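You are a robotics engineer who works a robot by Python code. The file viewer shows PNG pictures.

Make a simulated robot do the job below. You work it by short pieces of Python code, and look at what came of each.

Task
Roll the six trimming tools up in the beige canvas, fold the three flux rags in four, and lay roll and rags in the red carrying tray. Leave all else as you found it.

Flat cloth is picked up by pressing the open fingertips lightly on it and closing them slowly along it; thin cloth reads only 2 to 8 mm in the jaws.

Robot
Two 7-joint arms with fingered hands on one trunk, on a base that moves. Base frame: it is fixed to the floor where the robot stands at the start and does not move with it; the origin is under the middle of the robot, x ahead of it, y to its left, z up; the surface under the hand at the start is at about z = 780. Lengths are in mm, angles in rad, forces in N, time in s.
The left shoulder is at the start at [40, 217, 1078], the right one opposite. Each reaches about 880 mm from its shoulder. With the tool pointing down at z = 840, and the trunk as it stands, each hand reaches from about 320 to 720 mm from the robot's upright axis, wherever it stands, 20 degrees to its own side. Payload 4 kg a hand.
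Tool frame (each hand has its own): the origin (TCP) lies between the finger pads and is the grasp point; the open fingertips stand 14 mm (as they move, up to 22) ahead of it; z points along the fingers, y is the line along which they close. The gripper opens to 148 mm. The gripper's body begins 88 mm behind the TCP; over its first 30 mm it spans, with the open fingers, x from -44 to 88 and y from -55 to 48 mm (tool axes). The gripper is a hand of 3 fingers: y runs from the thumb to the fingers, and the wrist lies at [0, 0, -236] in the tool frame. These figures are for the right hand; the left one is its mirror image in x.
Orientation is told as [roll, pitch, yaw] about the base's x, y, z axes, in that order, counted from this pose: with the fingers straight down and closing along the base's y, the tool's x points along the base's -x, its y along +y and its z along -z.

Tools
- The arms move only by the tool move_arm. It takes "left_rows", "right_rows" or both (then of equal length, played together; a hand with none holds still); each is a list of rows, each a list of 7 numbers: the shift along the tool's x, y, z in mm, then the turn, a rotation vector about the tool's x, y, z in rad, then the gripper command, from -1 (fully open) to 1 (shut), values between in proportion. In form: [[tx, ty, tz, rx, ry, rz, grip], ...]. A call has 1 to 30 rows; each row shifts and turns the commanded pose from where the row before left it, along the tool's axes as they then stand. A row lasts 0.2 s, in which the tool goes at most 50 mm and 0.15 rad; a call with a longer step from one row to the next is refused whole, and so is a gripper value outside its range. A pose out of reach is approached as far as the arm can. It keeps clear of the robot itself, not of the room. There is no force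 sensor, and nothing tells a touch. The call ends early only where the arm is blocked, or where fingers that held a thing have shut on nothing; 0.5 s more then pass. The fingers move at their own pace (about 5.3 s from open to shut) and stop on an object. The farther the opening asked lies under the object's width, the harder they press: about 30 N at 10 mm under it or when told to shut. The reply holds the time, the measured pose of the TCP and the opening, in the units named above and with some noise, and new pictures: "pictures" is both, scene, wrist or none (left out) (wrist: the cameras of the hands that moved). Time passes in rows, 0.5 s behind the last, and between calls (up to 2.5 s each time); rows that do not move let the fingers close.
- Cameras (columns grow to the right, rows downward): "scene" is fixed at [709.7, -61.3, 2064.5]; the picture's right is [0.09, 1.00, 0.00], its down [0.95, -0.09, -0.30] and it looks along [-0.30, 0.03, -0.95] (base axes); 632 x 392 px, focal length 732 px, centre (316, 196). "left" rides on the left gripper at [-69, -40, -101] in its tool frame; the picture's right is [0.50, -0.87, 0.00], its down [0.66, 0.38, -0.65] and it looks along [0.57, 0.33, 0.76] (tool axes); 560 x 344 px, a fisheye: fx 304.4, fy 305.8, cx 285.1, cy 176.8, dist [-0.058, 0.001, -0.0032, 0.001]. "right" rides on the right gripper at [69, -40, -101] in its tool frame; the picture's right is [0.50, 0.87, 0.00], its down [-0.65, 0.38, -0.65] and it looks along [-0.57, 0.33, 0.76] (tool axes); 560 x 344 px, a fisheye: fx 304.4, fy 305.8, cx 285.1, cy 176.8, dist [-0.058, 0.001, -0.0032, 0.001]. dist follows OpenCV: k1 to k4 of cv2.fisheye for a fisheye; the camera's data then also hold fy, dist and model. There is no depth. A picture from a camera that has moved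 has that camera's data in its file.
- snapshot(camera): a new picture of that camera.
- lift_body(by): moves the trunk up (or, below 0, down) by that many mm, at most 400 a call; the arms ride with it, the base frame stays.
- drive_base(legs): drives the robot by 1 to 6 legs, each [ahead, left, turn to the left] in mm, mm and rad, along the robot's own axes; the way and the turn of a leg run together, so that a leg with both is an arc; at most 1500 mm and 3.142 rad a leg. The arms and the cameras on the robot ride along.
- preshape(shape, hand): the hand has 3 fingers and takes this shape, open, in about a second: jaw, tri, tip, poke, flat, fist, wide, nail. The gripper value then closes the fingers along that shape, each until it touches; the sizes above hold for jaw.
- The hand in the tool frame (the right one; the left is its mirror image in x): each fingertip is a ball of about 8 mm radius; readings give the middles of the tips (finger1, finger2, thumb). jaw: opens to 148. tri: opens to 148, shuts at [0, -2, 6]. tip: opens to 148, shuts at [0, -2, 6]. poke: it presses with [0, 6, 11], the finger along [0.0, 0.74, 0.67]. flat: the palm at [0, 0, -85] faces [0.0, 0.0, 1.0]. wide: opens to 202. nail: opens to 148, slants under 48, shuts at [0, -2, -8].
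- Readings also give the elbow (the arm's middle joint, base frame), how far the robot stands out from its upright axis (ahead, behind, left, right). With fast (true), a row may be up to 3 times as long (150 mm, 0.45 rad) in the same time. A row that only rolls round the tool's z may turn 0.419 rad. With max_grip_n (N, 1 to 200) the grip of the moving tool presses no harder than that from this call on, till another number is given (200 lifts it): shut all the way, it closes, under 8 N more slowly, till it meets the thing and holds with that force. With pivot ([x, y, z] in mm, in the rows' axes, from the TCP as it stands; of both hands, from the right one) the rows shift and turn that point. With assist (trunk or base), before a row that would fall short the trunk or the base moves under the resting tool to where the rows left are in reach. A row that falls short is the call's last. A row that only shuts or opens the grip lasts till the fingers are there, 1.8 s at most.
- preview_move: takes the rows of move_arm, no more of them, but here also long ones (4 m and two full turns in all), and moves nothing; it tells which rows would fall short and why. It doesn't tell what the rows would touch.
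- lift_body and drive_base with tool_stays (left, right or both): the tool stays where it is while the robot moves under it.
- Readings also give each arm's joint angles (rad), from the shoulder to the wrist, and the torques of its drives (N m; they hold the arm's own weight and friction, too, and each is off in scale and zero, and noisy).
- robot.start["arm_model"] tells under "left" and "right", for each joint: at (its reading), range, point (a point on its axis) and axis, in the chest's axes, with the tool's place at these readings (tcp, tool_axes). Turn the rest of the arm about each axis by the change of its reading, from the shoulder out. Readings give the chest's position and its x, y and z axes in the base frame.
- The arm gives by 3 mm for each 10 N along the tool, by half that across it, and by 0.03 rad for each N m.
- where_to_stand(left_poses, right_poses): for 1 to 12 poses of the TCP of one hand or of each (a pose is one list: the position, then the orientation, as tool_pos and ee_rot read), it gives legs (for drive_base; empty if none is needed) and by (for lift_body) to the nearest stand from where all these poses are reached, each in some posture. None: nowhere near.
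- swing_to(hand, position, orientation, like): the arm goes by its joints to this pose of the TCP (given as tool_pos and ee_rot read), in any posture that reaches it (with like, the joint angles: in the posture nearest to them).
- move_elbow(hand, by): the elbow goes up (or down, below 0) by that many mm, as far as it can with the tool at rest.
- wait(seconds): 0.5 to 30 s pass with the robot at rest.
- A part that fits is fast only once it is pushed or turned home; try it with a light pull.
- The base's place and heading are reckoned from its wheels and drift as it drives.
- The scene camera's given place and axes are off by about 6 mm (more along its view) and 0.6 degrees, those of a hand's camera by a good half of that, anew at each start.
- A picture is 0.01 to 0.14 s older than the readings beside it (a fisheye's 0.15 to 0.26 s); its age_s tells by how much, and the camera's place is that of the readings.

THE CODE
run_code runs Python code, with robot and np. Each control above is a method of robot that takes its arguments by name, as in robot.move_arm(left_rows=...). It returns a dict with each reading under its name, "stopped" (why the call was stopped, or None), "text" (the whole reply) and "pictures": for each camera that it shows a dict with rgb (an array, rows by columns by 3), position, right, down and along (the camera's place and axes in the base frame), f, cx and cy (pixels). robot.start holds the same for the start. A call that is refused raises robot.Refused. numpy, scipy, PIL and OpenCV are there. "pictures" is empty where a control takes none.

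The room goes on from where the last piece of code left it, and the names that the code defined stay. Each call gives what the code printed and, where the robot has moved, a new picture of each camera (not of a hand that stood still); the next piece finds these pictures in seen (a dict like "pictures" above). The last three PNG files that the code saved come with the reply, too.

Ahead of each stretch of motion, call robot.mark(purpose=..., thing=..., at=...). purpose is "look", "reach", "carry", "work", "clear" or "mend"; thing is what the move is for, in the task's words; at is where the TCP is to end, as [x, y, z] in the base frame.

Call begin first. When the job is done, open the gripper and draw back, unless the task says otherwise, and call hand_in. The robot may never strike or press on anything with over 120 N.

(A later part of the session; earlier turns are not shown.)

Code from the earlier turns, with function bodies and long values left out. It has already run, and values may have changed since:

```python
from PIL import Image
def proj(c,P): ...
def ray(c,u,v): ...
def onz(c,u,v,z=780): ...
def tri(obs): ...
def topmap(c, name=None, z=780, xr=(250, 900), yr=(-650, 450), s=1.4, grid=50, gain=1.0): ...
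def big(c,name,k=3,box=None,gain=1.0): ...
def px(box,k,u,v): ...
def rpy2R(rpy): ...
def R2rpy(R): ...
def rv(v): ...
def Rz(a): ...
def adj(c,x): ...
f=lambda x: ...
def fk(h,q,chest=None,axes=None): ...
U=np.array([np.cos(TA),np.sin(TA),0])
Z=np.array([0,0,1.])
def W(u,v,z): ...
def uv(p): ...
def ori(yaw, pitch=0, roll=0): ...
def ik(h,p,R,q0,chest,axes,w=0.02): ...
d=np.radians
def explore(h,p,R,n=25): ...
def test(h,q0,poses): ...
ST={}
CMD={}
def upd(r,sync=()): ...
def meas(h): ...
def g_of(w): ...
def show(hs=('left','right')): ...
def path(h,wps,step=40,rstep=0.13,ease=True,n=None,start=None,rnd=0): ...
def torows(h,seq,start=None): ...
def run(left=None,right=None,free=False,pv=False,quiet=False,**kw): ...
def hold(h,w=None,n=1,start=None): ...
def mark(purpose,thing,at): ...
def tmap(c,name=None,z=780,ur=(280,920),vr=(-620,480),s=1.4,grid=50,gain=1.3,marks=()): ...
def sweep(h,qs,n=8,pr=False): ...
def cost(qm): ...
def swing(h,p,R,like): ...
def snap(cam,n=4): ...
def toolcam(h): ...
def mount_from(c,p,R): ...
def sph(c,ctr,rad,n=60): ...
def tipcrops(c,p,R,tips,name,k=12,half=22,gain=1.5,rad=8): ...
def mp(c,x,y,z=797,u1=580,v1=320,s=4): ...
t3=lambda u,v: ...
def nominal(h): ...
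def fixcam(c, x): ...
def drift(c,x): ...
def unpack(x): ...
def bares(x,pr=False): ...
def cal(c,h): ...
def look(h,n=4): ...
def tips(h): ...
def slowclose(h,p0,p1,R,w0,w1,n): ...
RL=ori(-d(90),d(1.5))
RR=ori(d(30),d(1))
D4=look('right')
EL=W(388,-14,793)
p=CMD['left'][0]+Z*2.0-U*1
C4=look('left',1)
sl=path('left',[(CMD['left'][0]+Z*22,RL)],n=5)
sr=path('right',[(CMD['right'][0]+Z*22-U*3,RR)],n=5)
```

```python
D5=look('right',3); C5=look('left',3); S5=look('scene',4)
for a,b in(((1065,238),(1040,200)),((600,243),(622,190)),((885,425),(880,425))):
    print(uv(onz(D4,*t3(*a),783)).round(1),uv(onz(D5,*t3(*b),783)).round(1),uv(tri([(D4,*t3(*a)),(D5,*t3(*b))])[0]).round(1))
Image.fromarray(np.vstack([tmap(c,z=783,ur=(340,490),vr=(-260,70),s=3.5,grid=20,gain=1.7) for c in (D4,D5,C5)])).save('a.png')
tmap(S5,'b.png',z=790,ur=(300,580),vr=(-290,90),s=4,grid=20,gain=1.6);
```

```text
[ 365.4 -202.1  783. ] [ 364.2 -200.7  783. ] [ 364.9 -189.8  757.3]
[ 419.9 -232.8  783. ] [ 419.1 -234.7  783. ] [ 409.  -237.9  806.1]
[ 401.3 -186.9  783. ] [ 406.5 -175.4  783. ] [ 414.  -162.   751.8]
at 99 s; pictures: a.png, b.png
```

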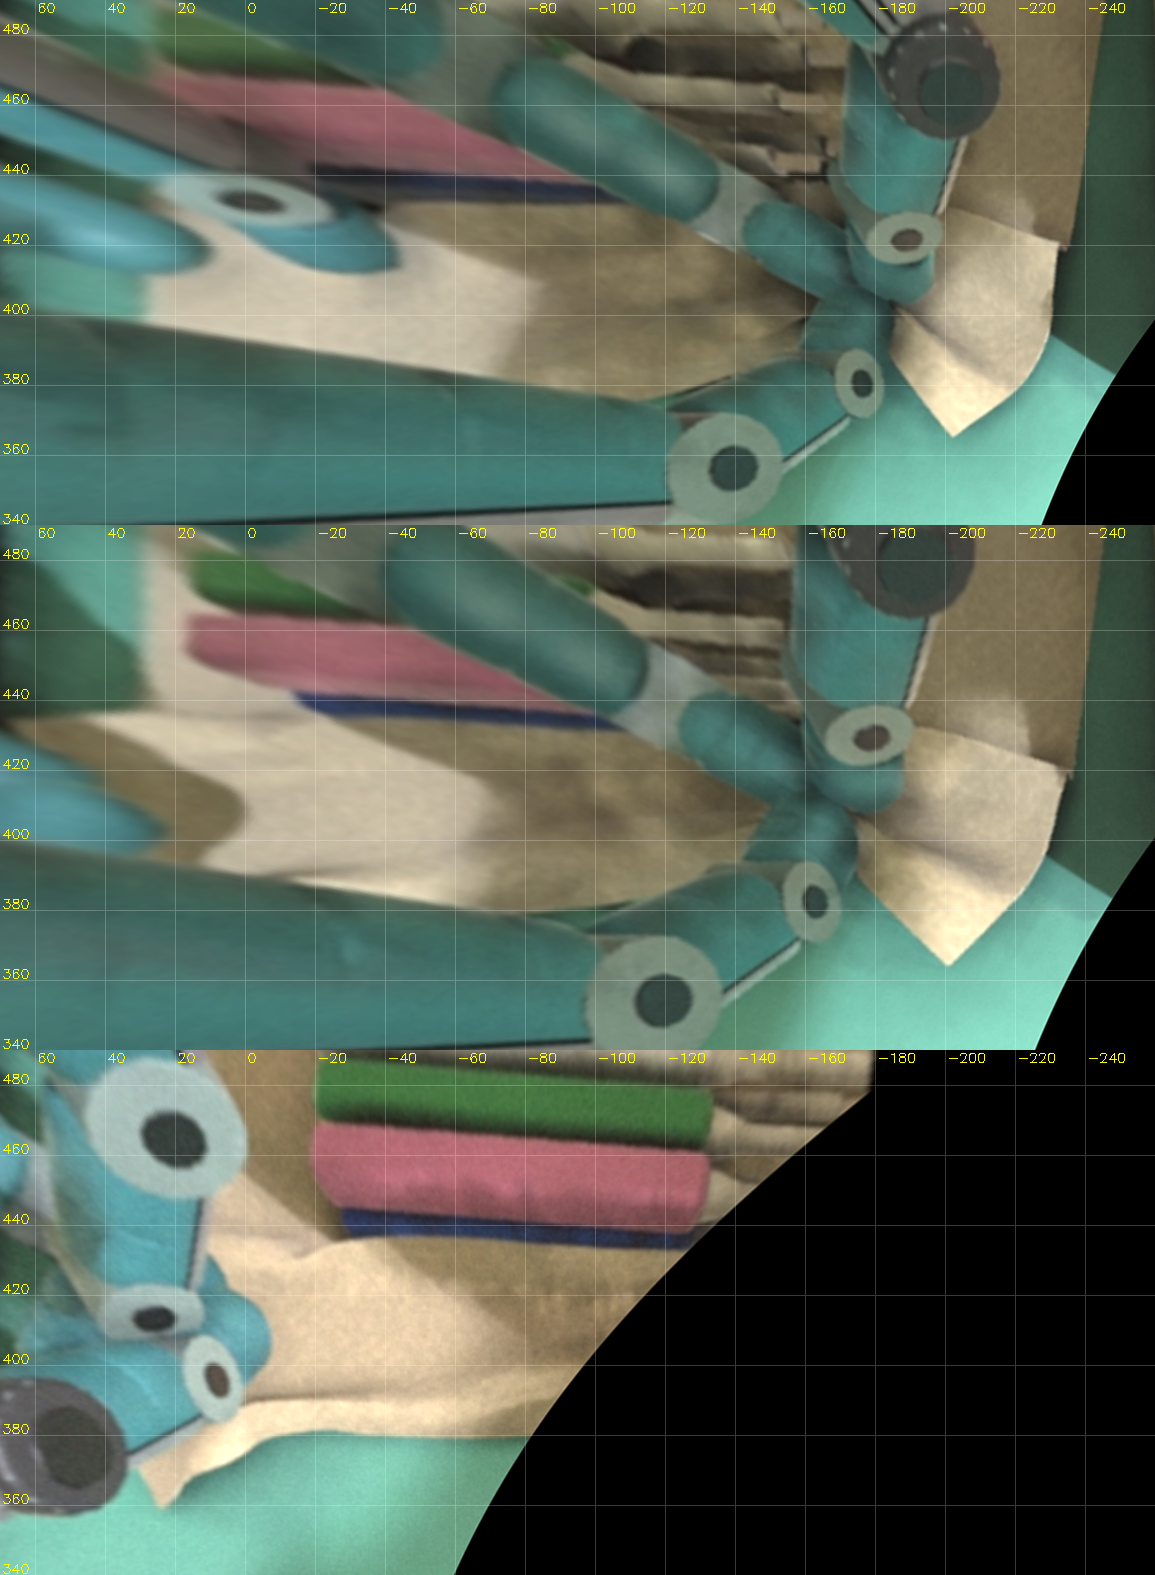

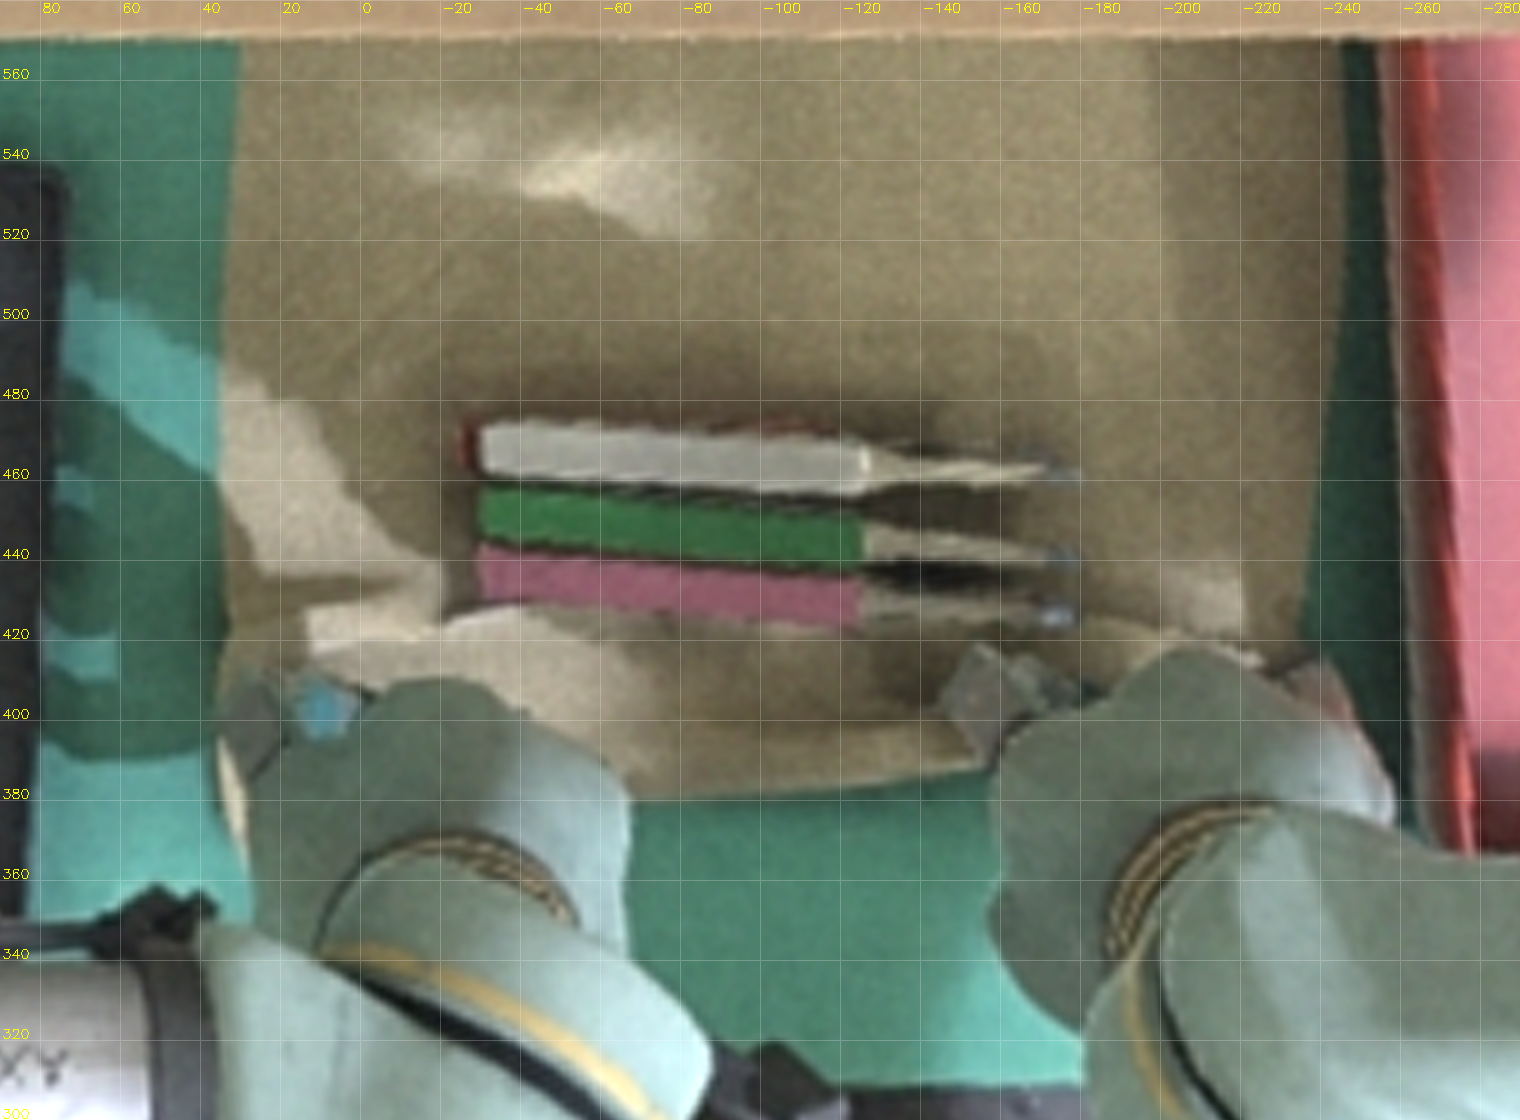

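```python
RL=ori(-d(90),d(0.3))
EL=W(400,-16,794)
mark('mend','beige canvas',EL)
p=CMD['left'][0]
sl=path('left',[(EL+Z*22,RL,44)],n=11,ease=False)
r=run(left=sl,max_grip_n=15); print(ST['left_fingertips'])
C5=look('left',2); big(C5,'a.png',3,gain=1.6)
tmap(C5,'b.png',z=784,ur=(340,490),vr=(-140,70),s=5,grid=20,gain=1.7,marks=[(t[0],t[1],8) for t in tips('left')]);
```

```text
left uvz [400.3 -16.3 815.3] meas-cmd [ 0.3 -0.3 -0.7] drot [-0.    -0.002 -0.002] w 42.8 q [ 1.71  0.45 -1.84  2.1   2.03 -1.58  2.1 ] elbow [ 381.  255. 1121.]
t 101.1 stopped None chest [   5.  -94. 1082.]
[[-26.4, 15.1, 5.6], [26.3, 15.0, 6.4], [0.3, -29.0, 5.8]]
at 101 s; pictures: scene, left, a.png, b.png
```

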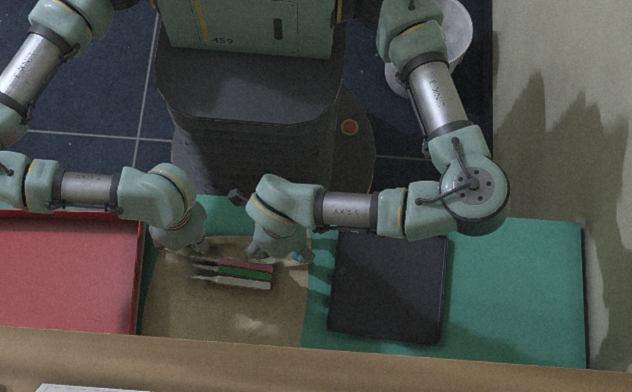

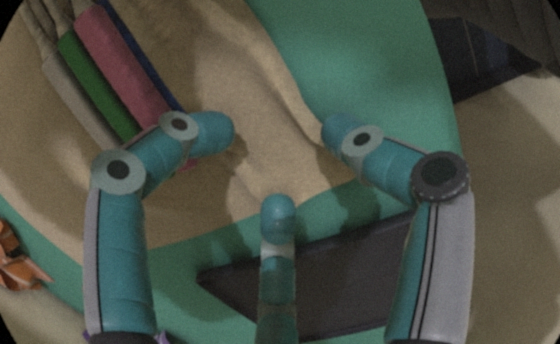

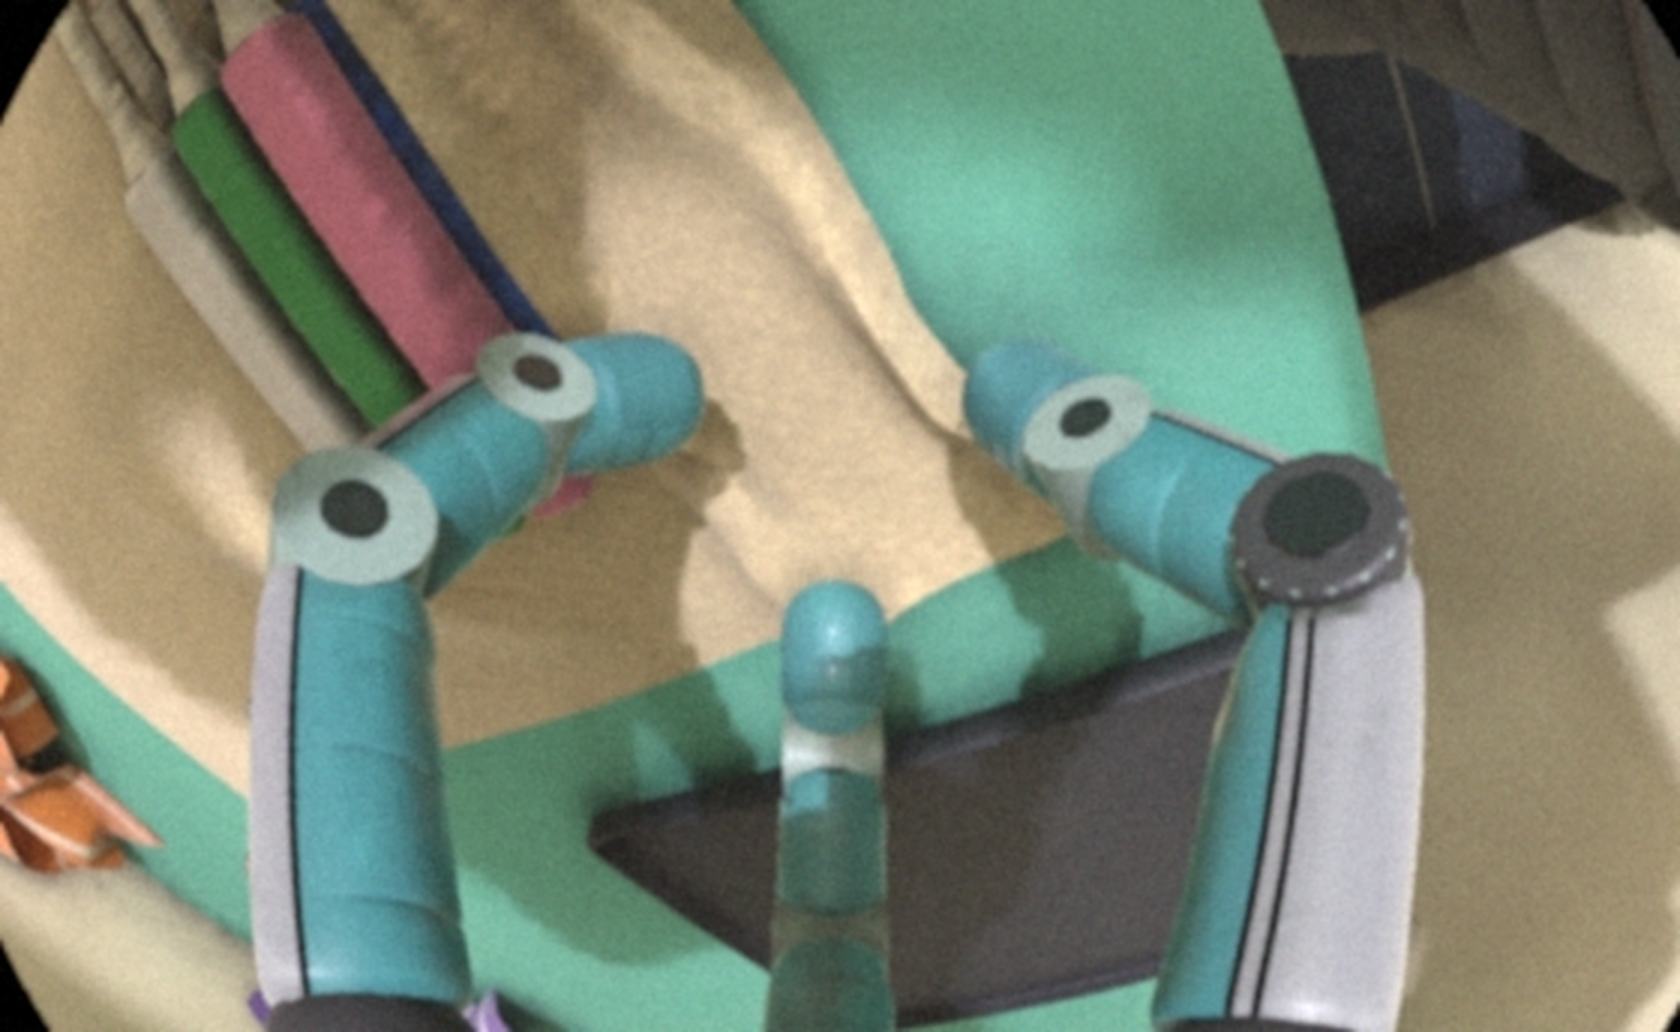

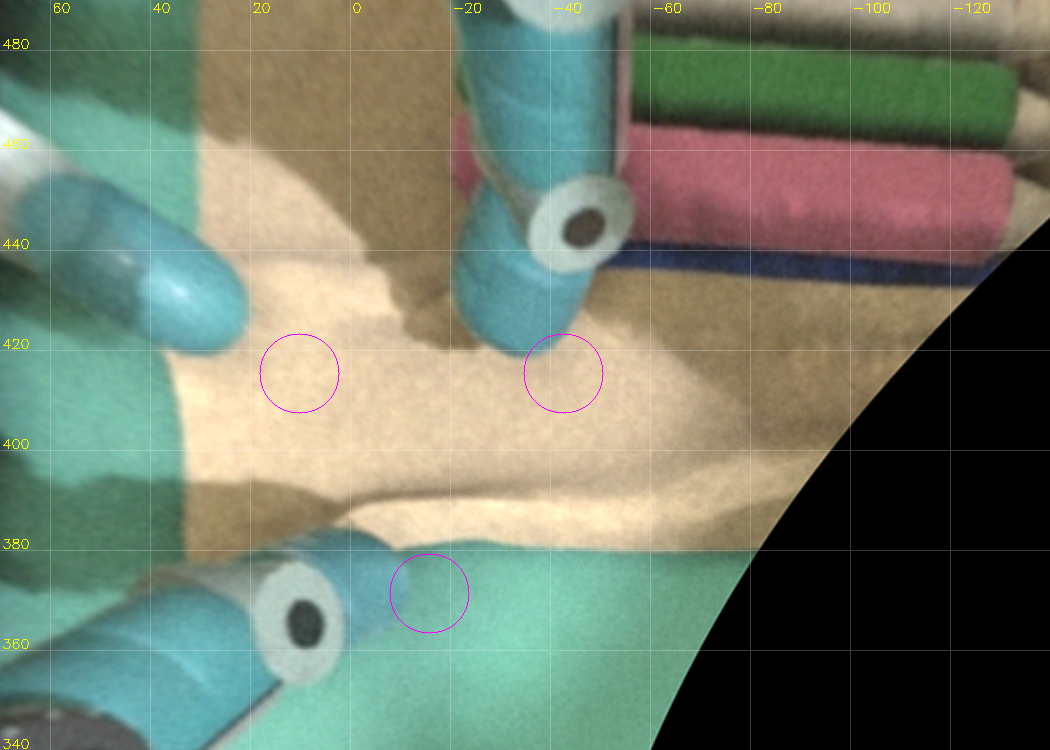

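```python
EL=W(399,-16,794.6)
sl=path('left',[(EL,RL,44)],n=4)
sl+=path('left',[(EL+U*6,RL,0)],n=9,ease=False,start=sl[-1]); sl+=hold('left',0,1,sl[-1])
r=run(left=sl,max_grip_n=15); print(ST['left_fingertips'],tips('left').round(1))
C4=look('left',1); big(C4,'b.png',3,gain=1.6)
```

```text
left uvz [404.9 -16.2 794.3] meas-cmd [-0.1 -0.2 -0.3] drot [-0.    -0.002 -0.002] w 5.2 q [ 1.66  0.45 -1.86  2.07  1.97 -1.57  2.09] elbow [ 382.  254. 1105.]
t 106.2 stopped None chest [   5.  -94. 1082.]
[[-8.4, 5.4, 4.9], [12.2, 6.4, 2.2], [0.2, 1.8, 3.6]] [[410.3 -24.6 789.4]
 [411.4  -4.  792.1]
 [406.7 -16.  790.7]]
at 106 s; pictures: scene, left, b.png
```

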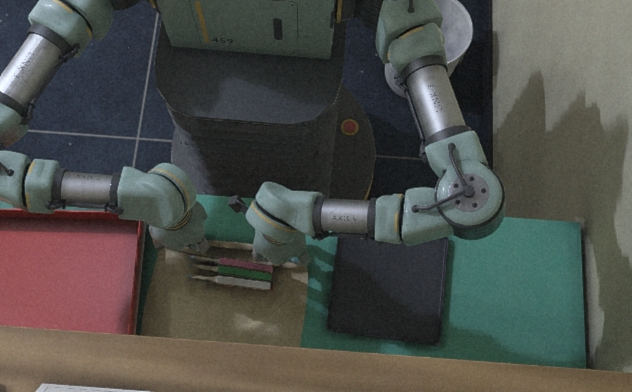

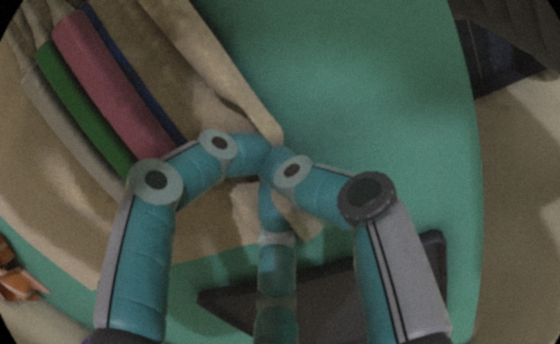

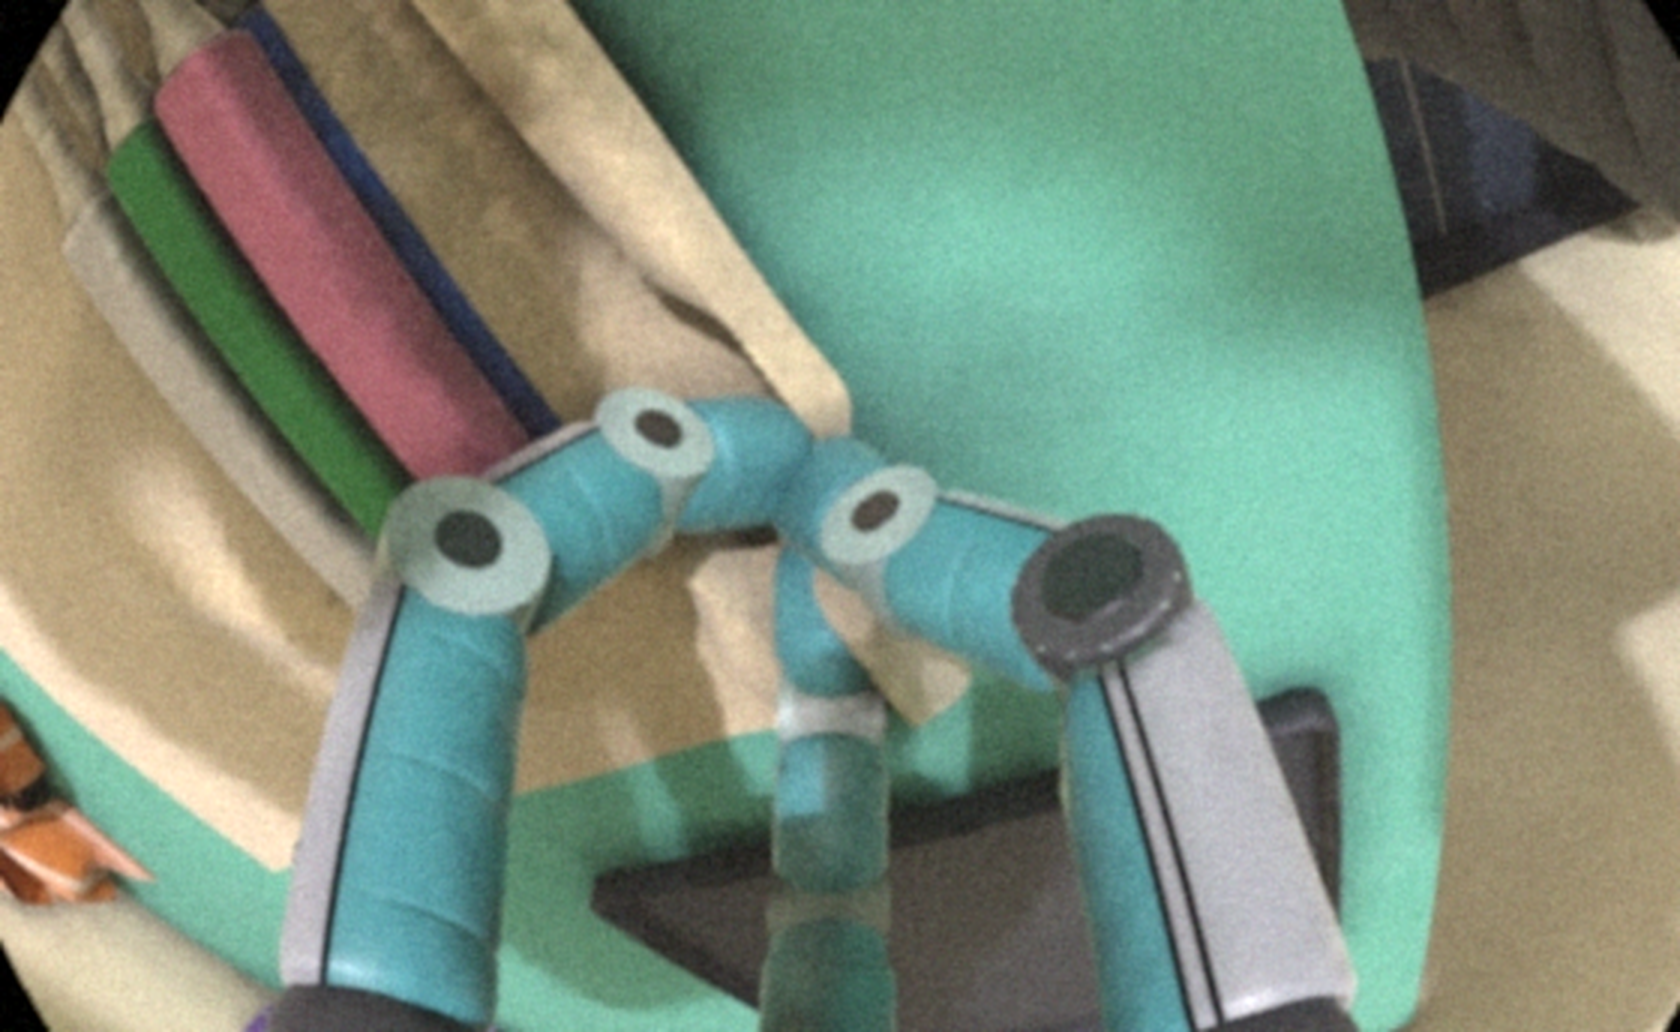

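```python
mark('work','beige canvas',W(415,-16,838))
sl=path('left',[(W(405,-16,815),RL),(W(417,-16,838),RL)],n=7); sr=path('right',[(W(403,-184,820),RR),(W(414,-184,838),RR)],n=7)
r=run(left=sl,right=sr); print(ST['left_fingertips'],ST['right_fingertips'])
big(look('left',1),'a.png',3,gain=1.6); big(look('right',1),'b.png',3,gain=1.8)
tmap(look('scene',3),'c.png',z=800,ur=(300,580),vr=(-290,90),s=4,grid=20,gain=1.6);
```

```text
left uvz [417.3 -15.7 837.5] meas-cmd [ 0.3  0.3 -0.5] drot [-0.    -0.002 -0.002] w 5.2 q [ 1.74  0.45 -1.82  2.04  2.1  -1.61  2.04] elbow [ 379.  255. 1135.]
right uvz [ 413.6 -184.1  837.6] meas-cmd [-0.4 -0.1 -0.4] drot [0.001 0.004 0.001] w 11.3 q [ 1.64  0.5  -1.69  2.07 -2.12  1.77  2.06] elbow [ 372. -460. 1103.]
t 108.0 stopped None chest [   5.  -94. 1082.]
[[-8.4, 5.4, 4.9], [12.2, 6.4, 2.2], [0.2, 1.8, 3.6]] [[7.4, 3.7, 3.0], [-4.6, 0.9, 2.1], [0.0, -9.0, 3.9]]
at 108 s; pictures: scene, right, left, a.png, b.png, c.png
```

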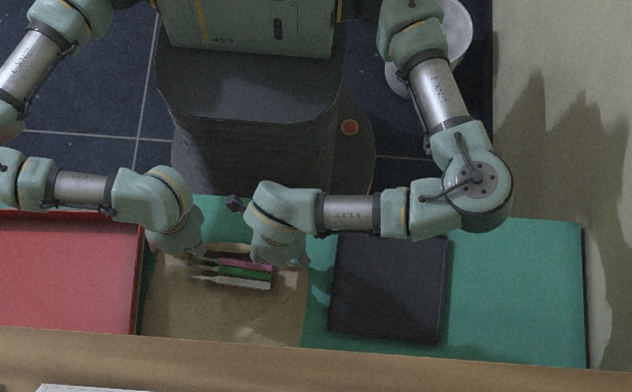

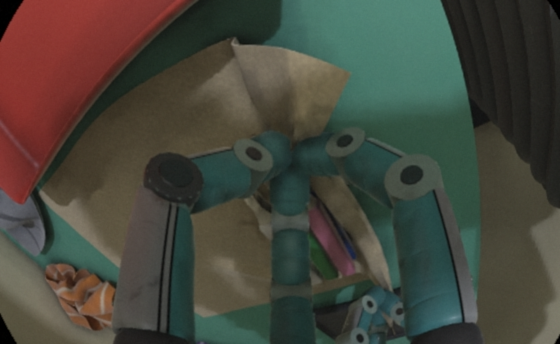

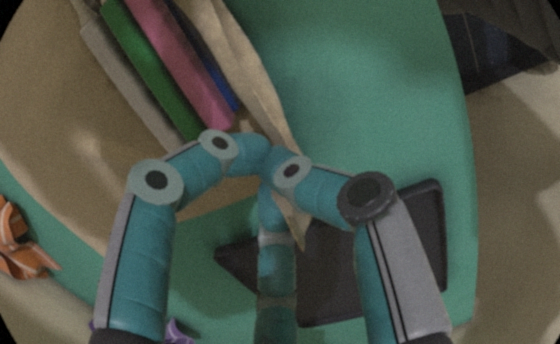

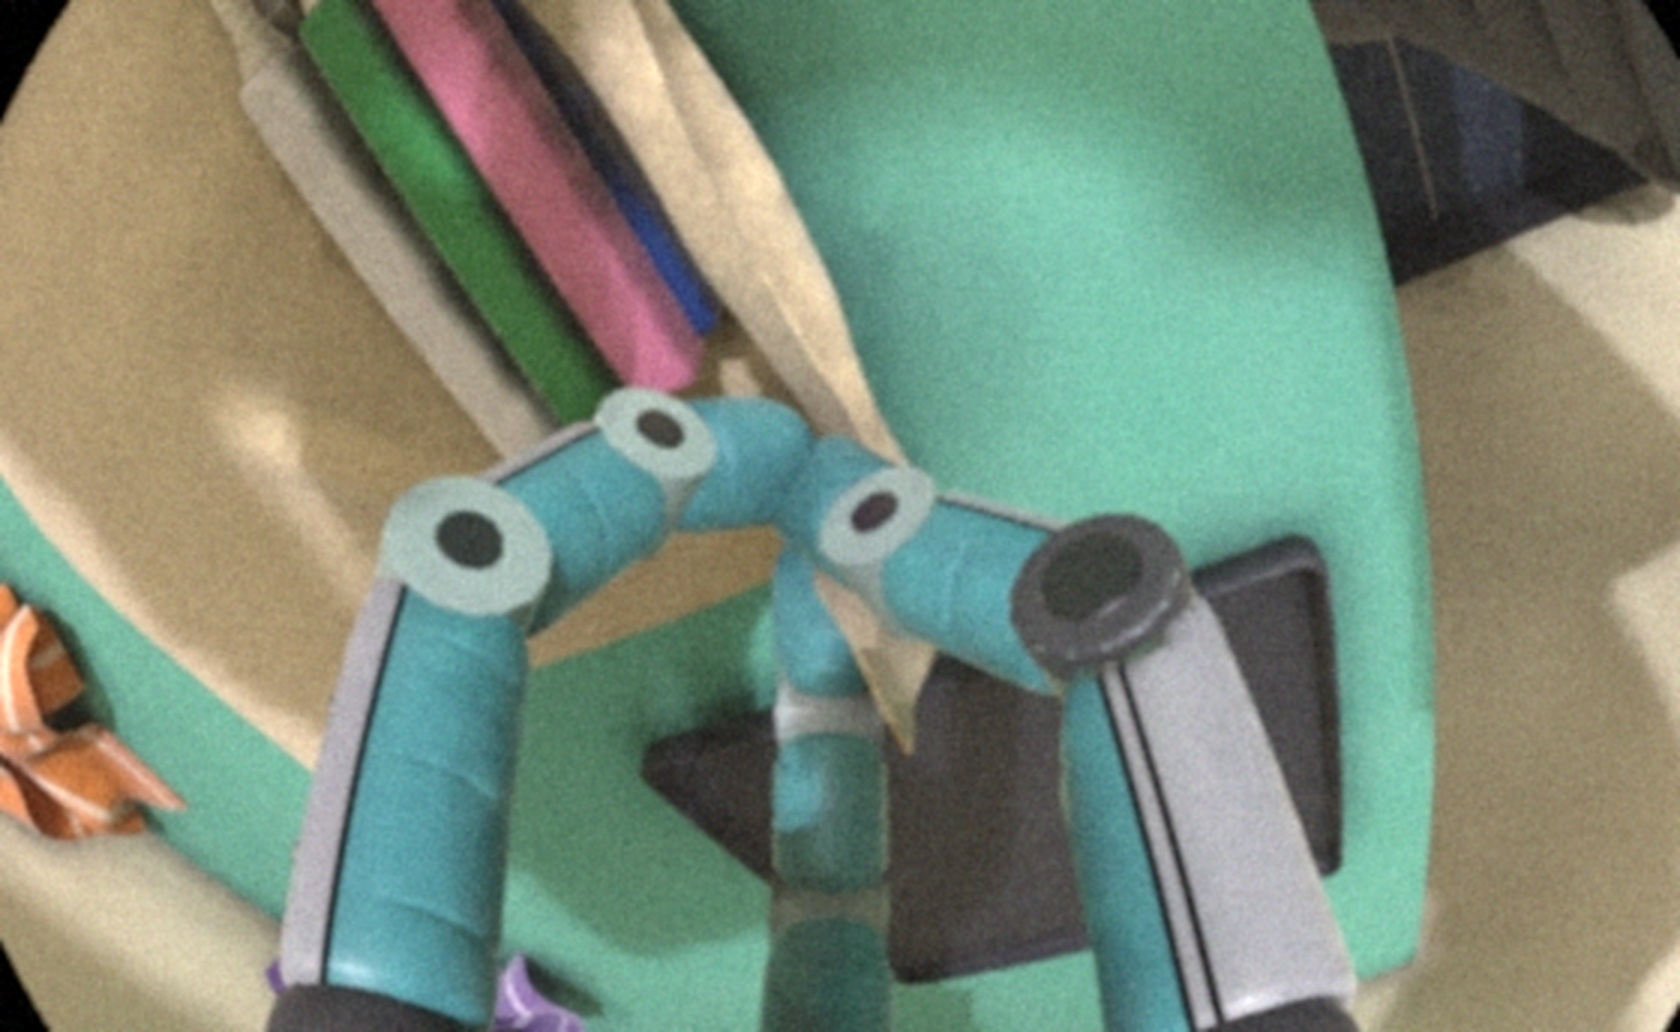

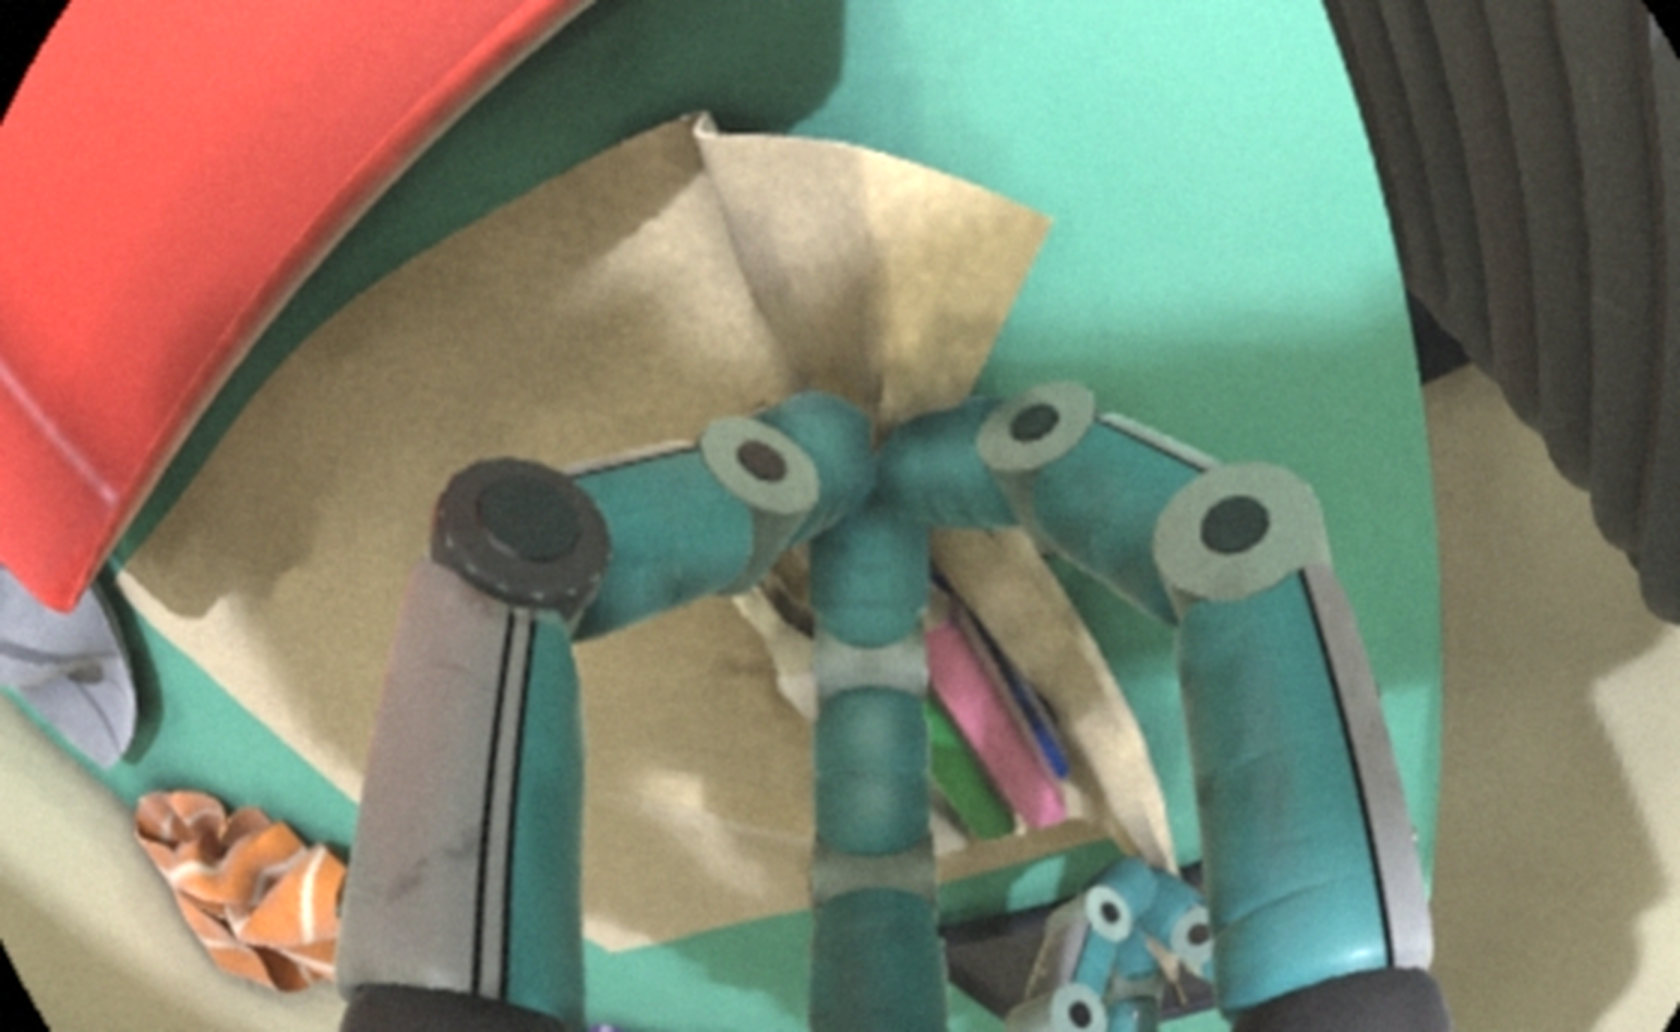

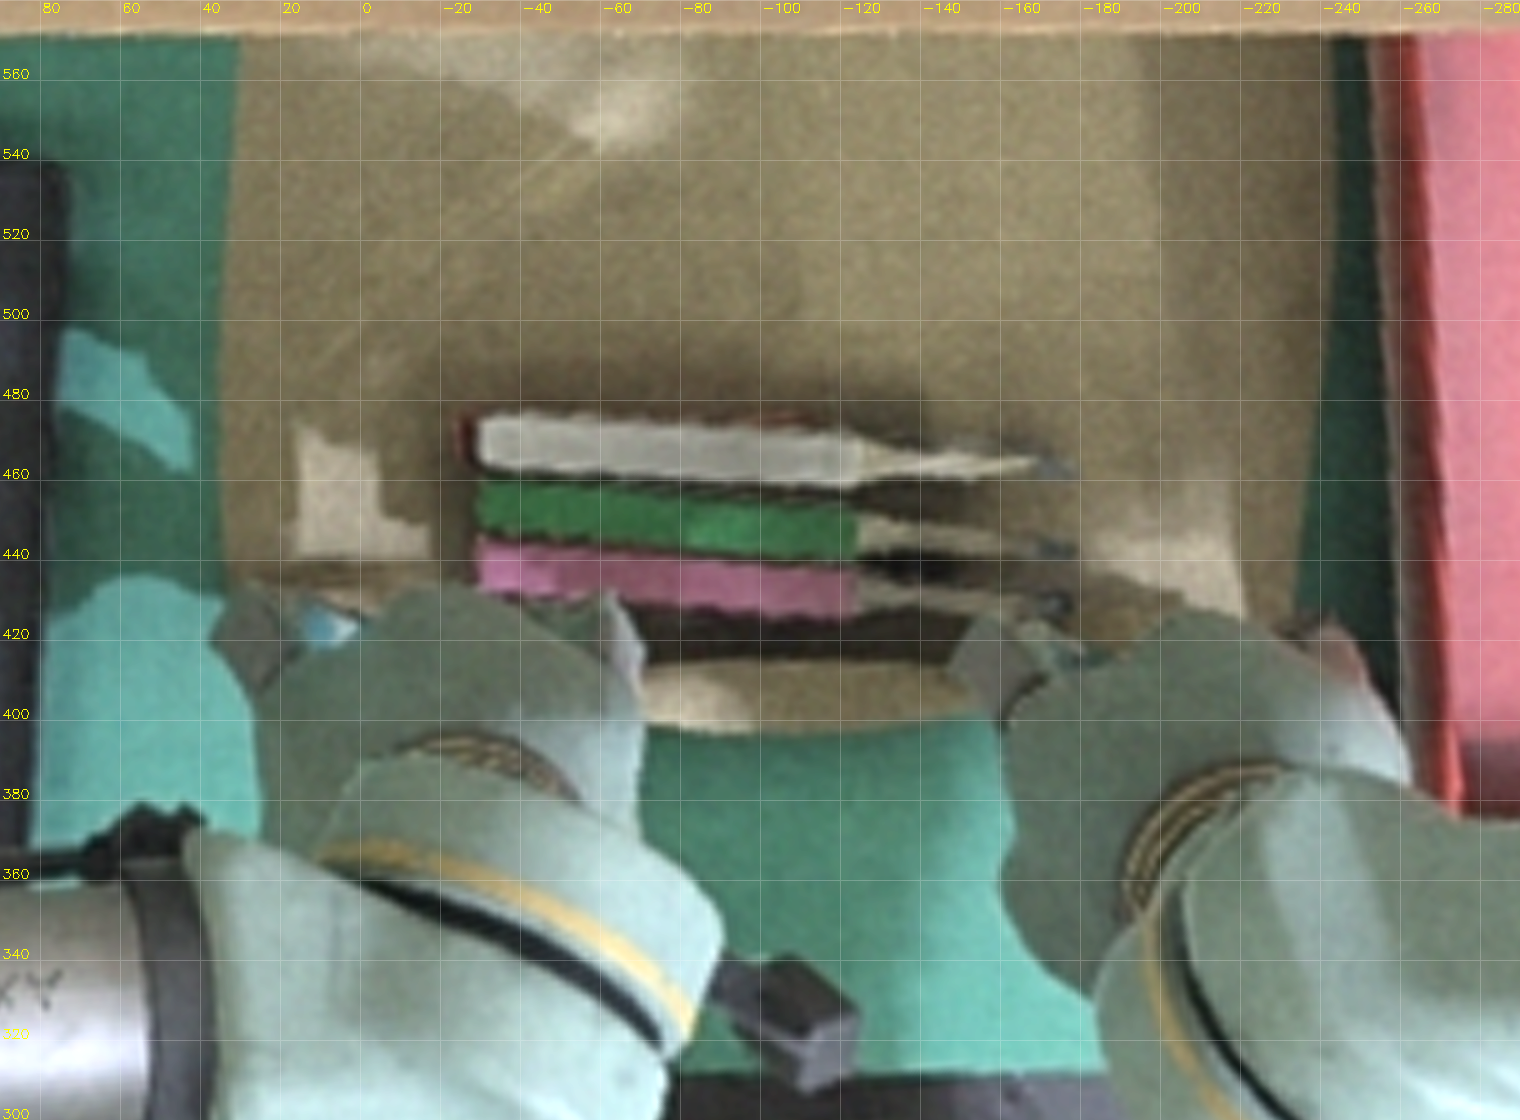

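```python
def oL(p): return ori(-d(90),d(p))
def oR(y,p): return ori(d(y),d(p))
wl=[(W(432,-10,848),oL(-5)),(W(456,-8,843),oL(-12)),(W(478,-8,828),oL(-20)),(W(493,-8,812),oL(-24))]
wr=[(W(431,-191,846),oR(36,-5)),(W(455,-194,840),oR(44,-12)),(W(476,-194,826),oR(52,-20)),(W(490,-194,812),oR(56,-24))]
sl=path('left',wl,n=12,rnd=0.3); sr=path('right',wr,n=12,rnd=0.3)
run(left=sl,right=sr,pv=True)
mark('work','beige canvas',wl[-1][0])
r=run(left=sl,right=sr); print(ST['left_fingertips'],ST['right_fingertips'])
big(look('left',1),'a.png',3,gain=1.6); big(look('right',1),'b.png',3,gain=1.8)
tmap(look('scene',3),'c.png',z=800,ur=(300,580),vr=(-290,90),s=4,grid=20,gain=1.6);
```

```text
12 rows; every row is in reach
left fingertips at the last pose, as now bent (base frame): [[487.0, -97.0, 805.0], [493.0, -77.0, 807.0], [486.0, -88.0, 808.0]]
right fingertips at the last pose, as now bent (base frame): [[444.0, -273.0, 812.0], [454.0, -266.0, 809.0], [456.0, -277.0, 805.0]]
STOPPED stopped in row 12 (right hand): the held thing left the tool; the commanded pose is now the measured one clock: 110.8
left_tool_pos: [481.4, -86.6, 815.7]
left_ee_rot: [-0.401, 0.002, -1.731]
left_grip_width: 5.0
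left_shape: jaw
left_fingertips: [[-8.4, 5.4, 4.9], [12.2, 6.4, 2.2], [0.2, 1.8, 3.6]]
left_joint angles: [1.628, 0.295, -1.843, 1.288, 2.639, -1.915, 1.559]
left_joint torques: [19.52, -0.12, 6.19, -1.15, 0.45, -0.03, -0.02]
left_elbow: [426.0, 133.0, 1096.0]
right_tool_pos: [448.2, -270.1, 815.1]
right_ee_rot: [0.335, 0.225, 0.838]
right_grip_width: 0.0
right_shape: jaw
right_fingertips: [[6.2, 3.7, 6.3], [-6.7, 4.4, 5.5], [0.5, -8.2, 7.2]]
right_joint angles: [1.623, 0.326, -1.833, 1.
left uvz [489.1  -7.8 815.7] meas-cmd [-3.9  0.2  3.7] drot [-0.001 -0.018  0.002] w 5.0 q [ 1.63  0.3  -1.84  1.29  2.64 -1.92  1.56] elbow [ 399.  200. 1096.]
right uvz [ 485.9 -194.3  815.1] meas-cmd [-4.1 -0.3  3.1] drot [-0.009 -0.017 -0.014] w 0.0 q [ 1.62  0.33 -1.83  1.32 -1.76  1.92  0.92] elbow [ 394. -401. 1094.]
t 110.8 stopped stopped in row 12 (right hand): the held thing left the tool; the commanded pose is now the measured one chest [   5.  -94. 1082.]
[[-8.4, 5.4, 4.9], [12.2, 6.4, 2.2], [0.2, 1.8, 3.6]] [[6.2, 3.7, 6.3], [-6.7, 4.4, 5.5], [0.5, -8.2, 7.2]]
at 111 s; pictures: scene, right, left, a.png, b.png, c.png
```

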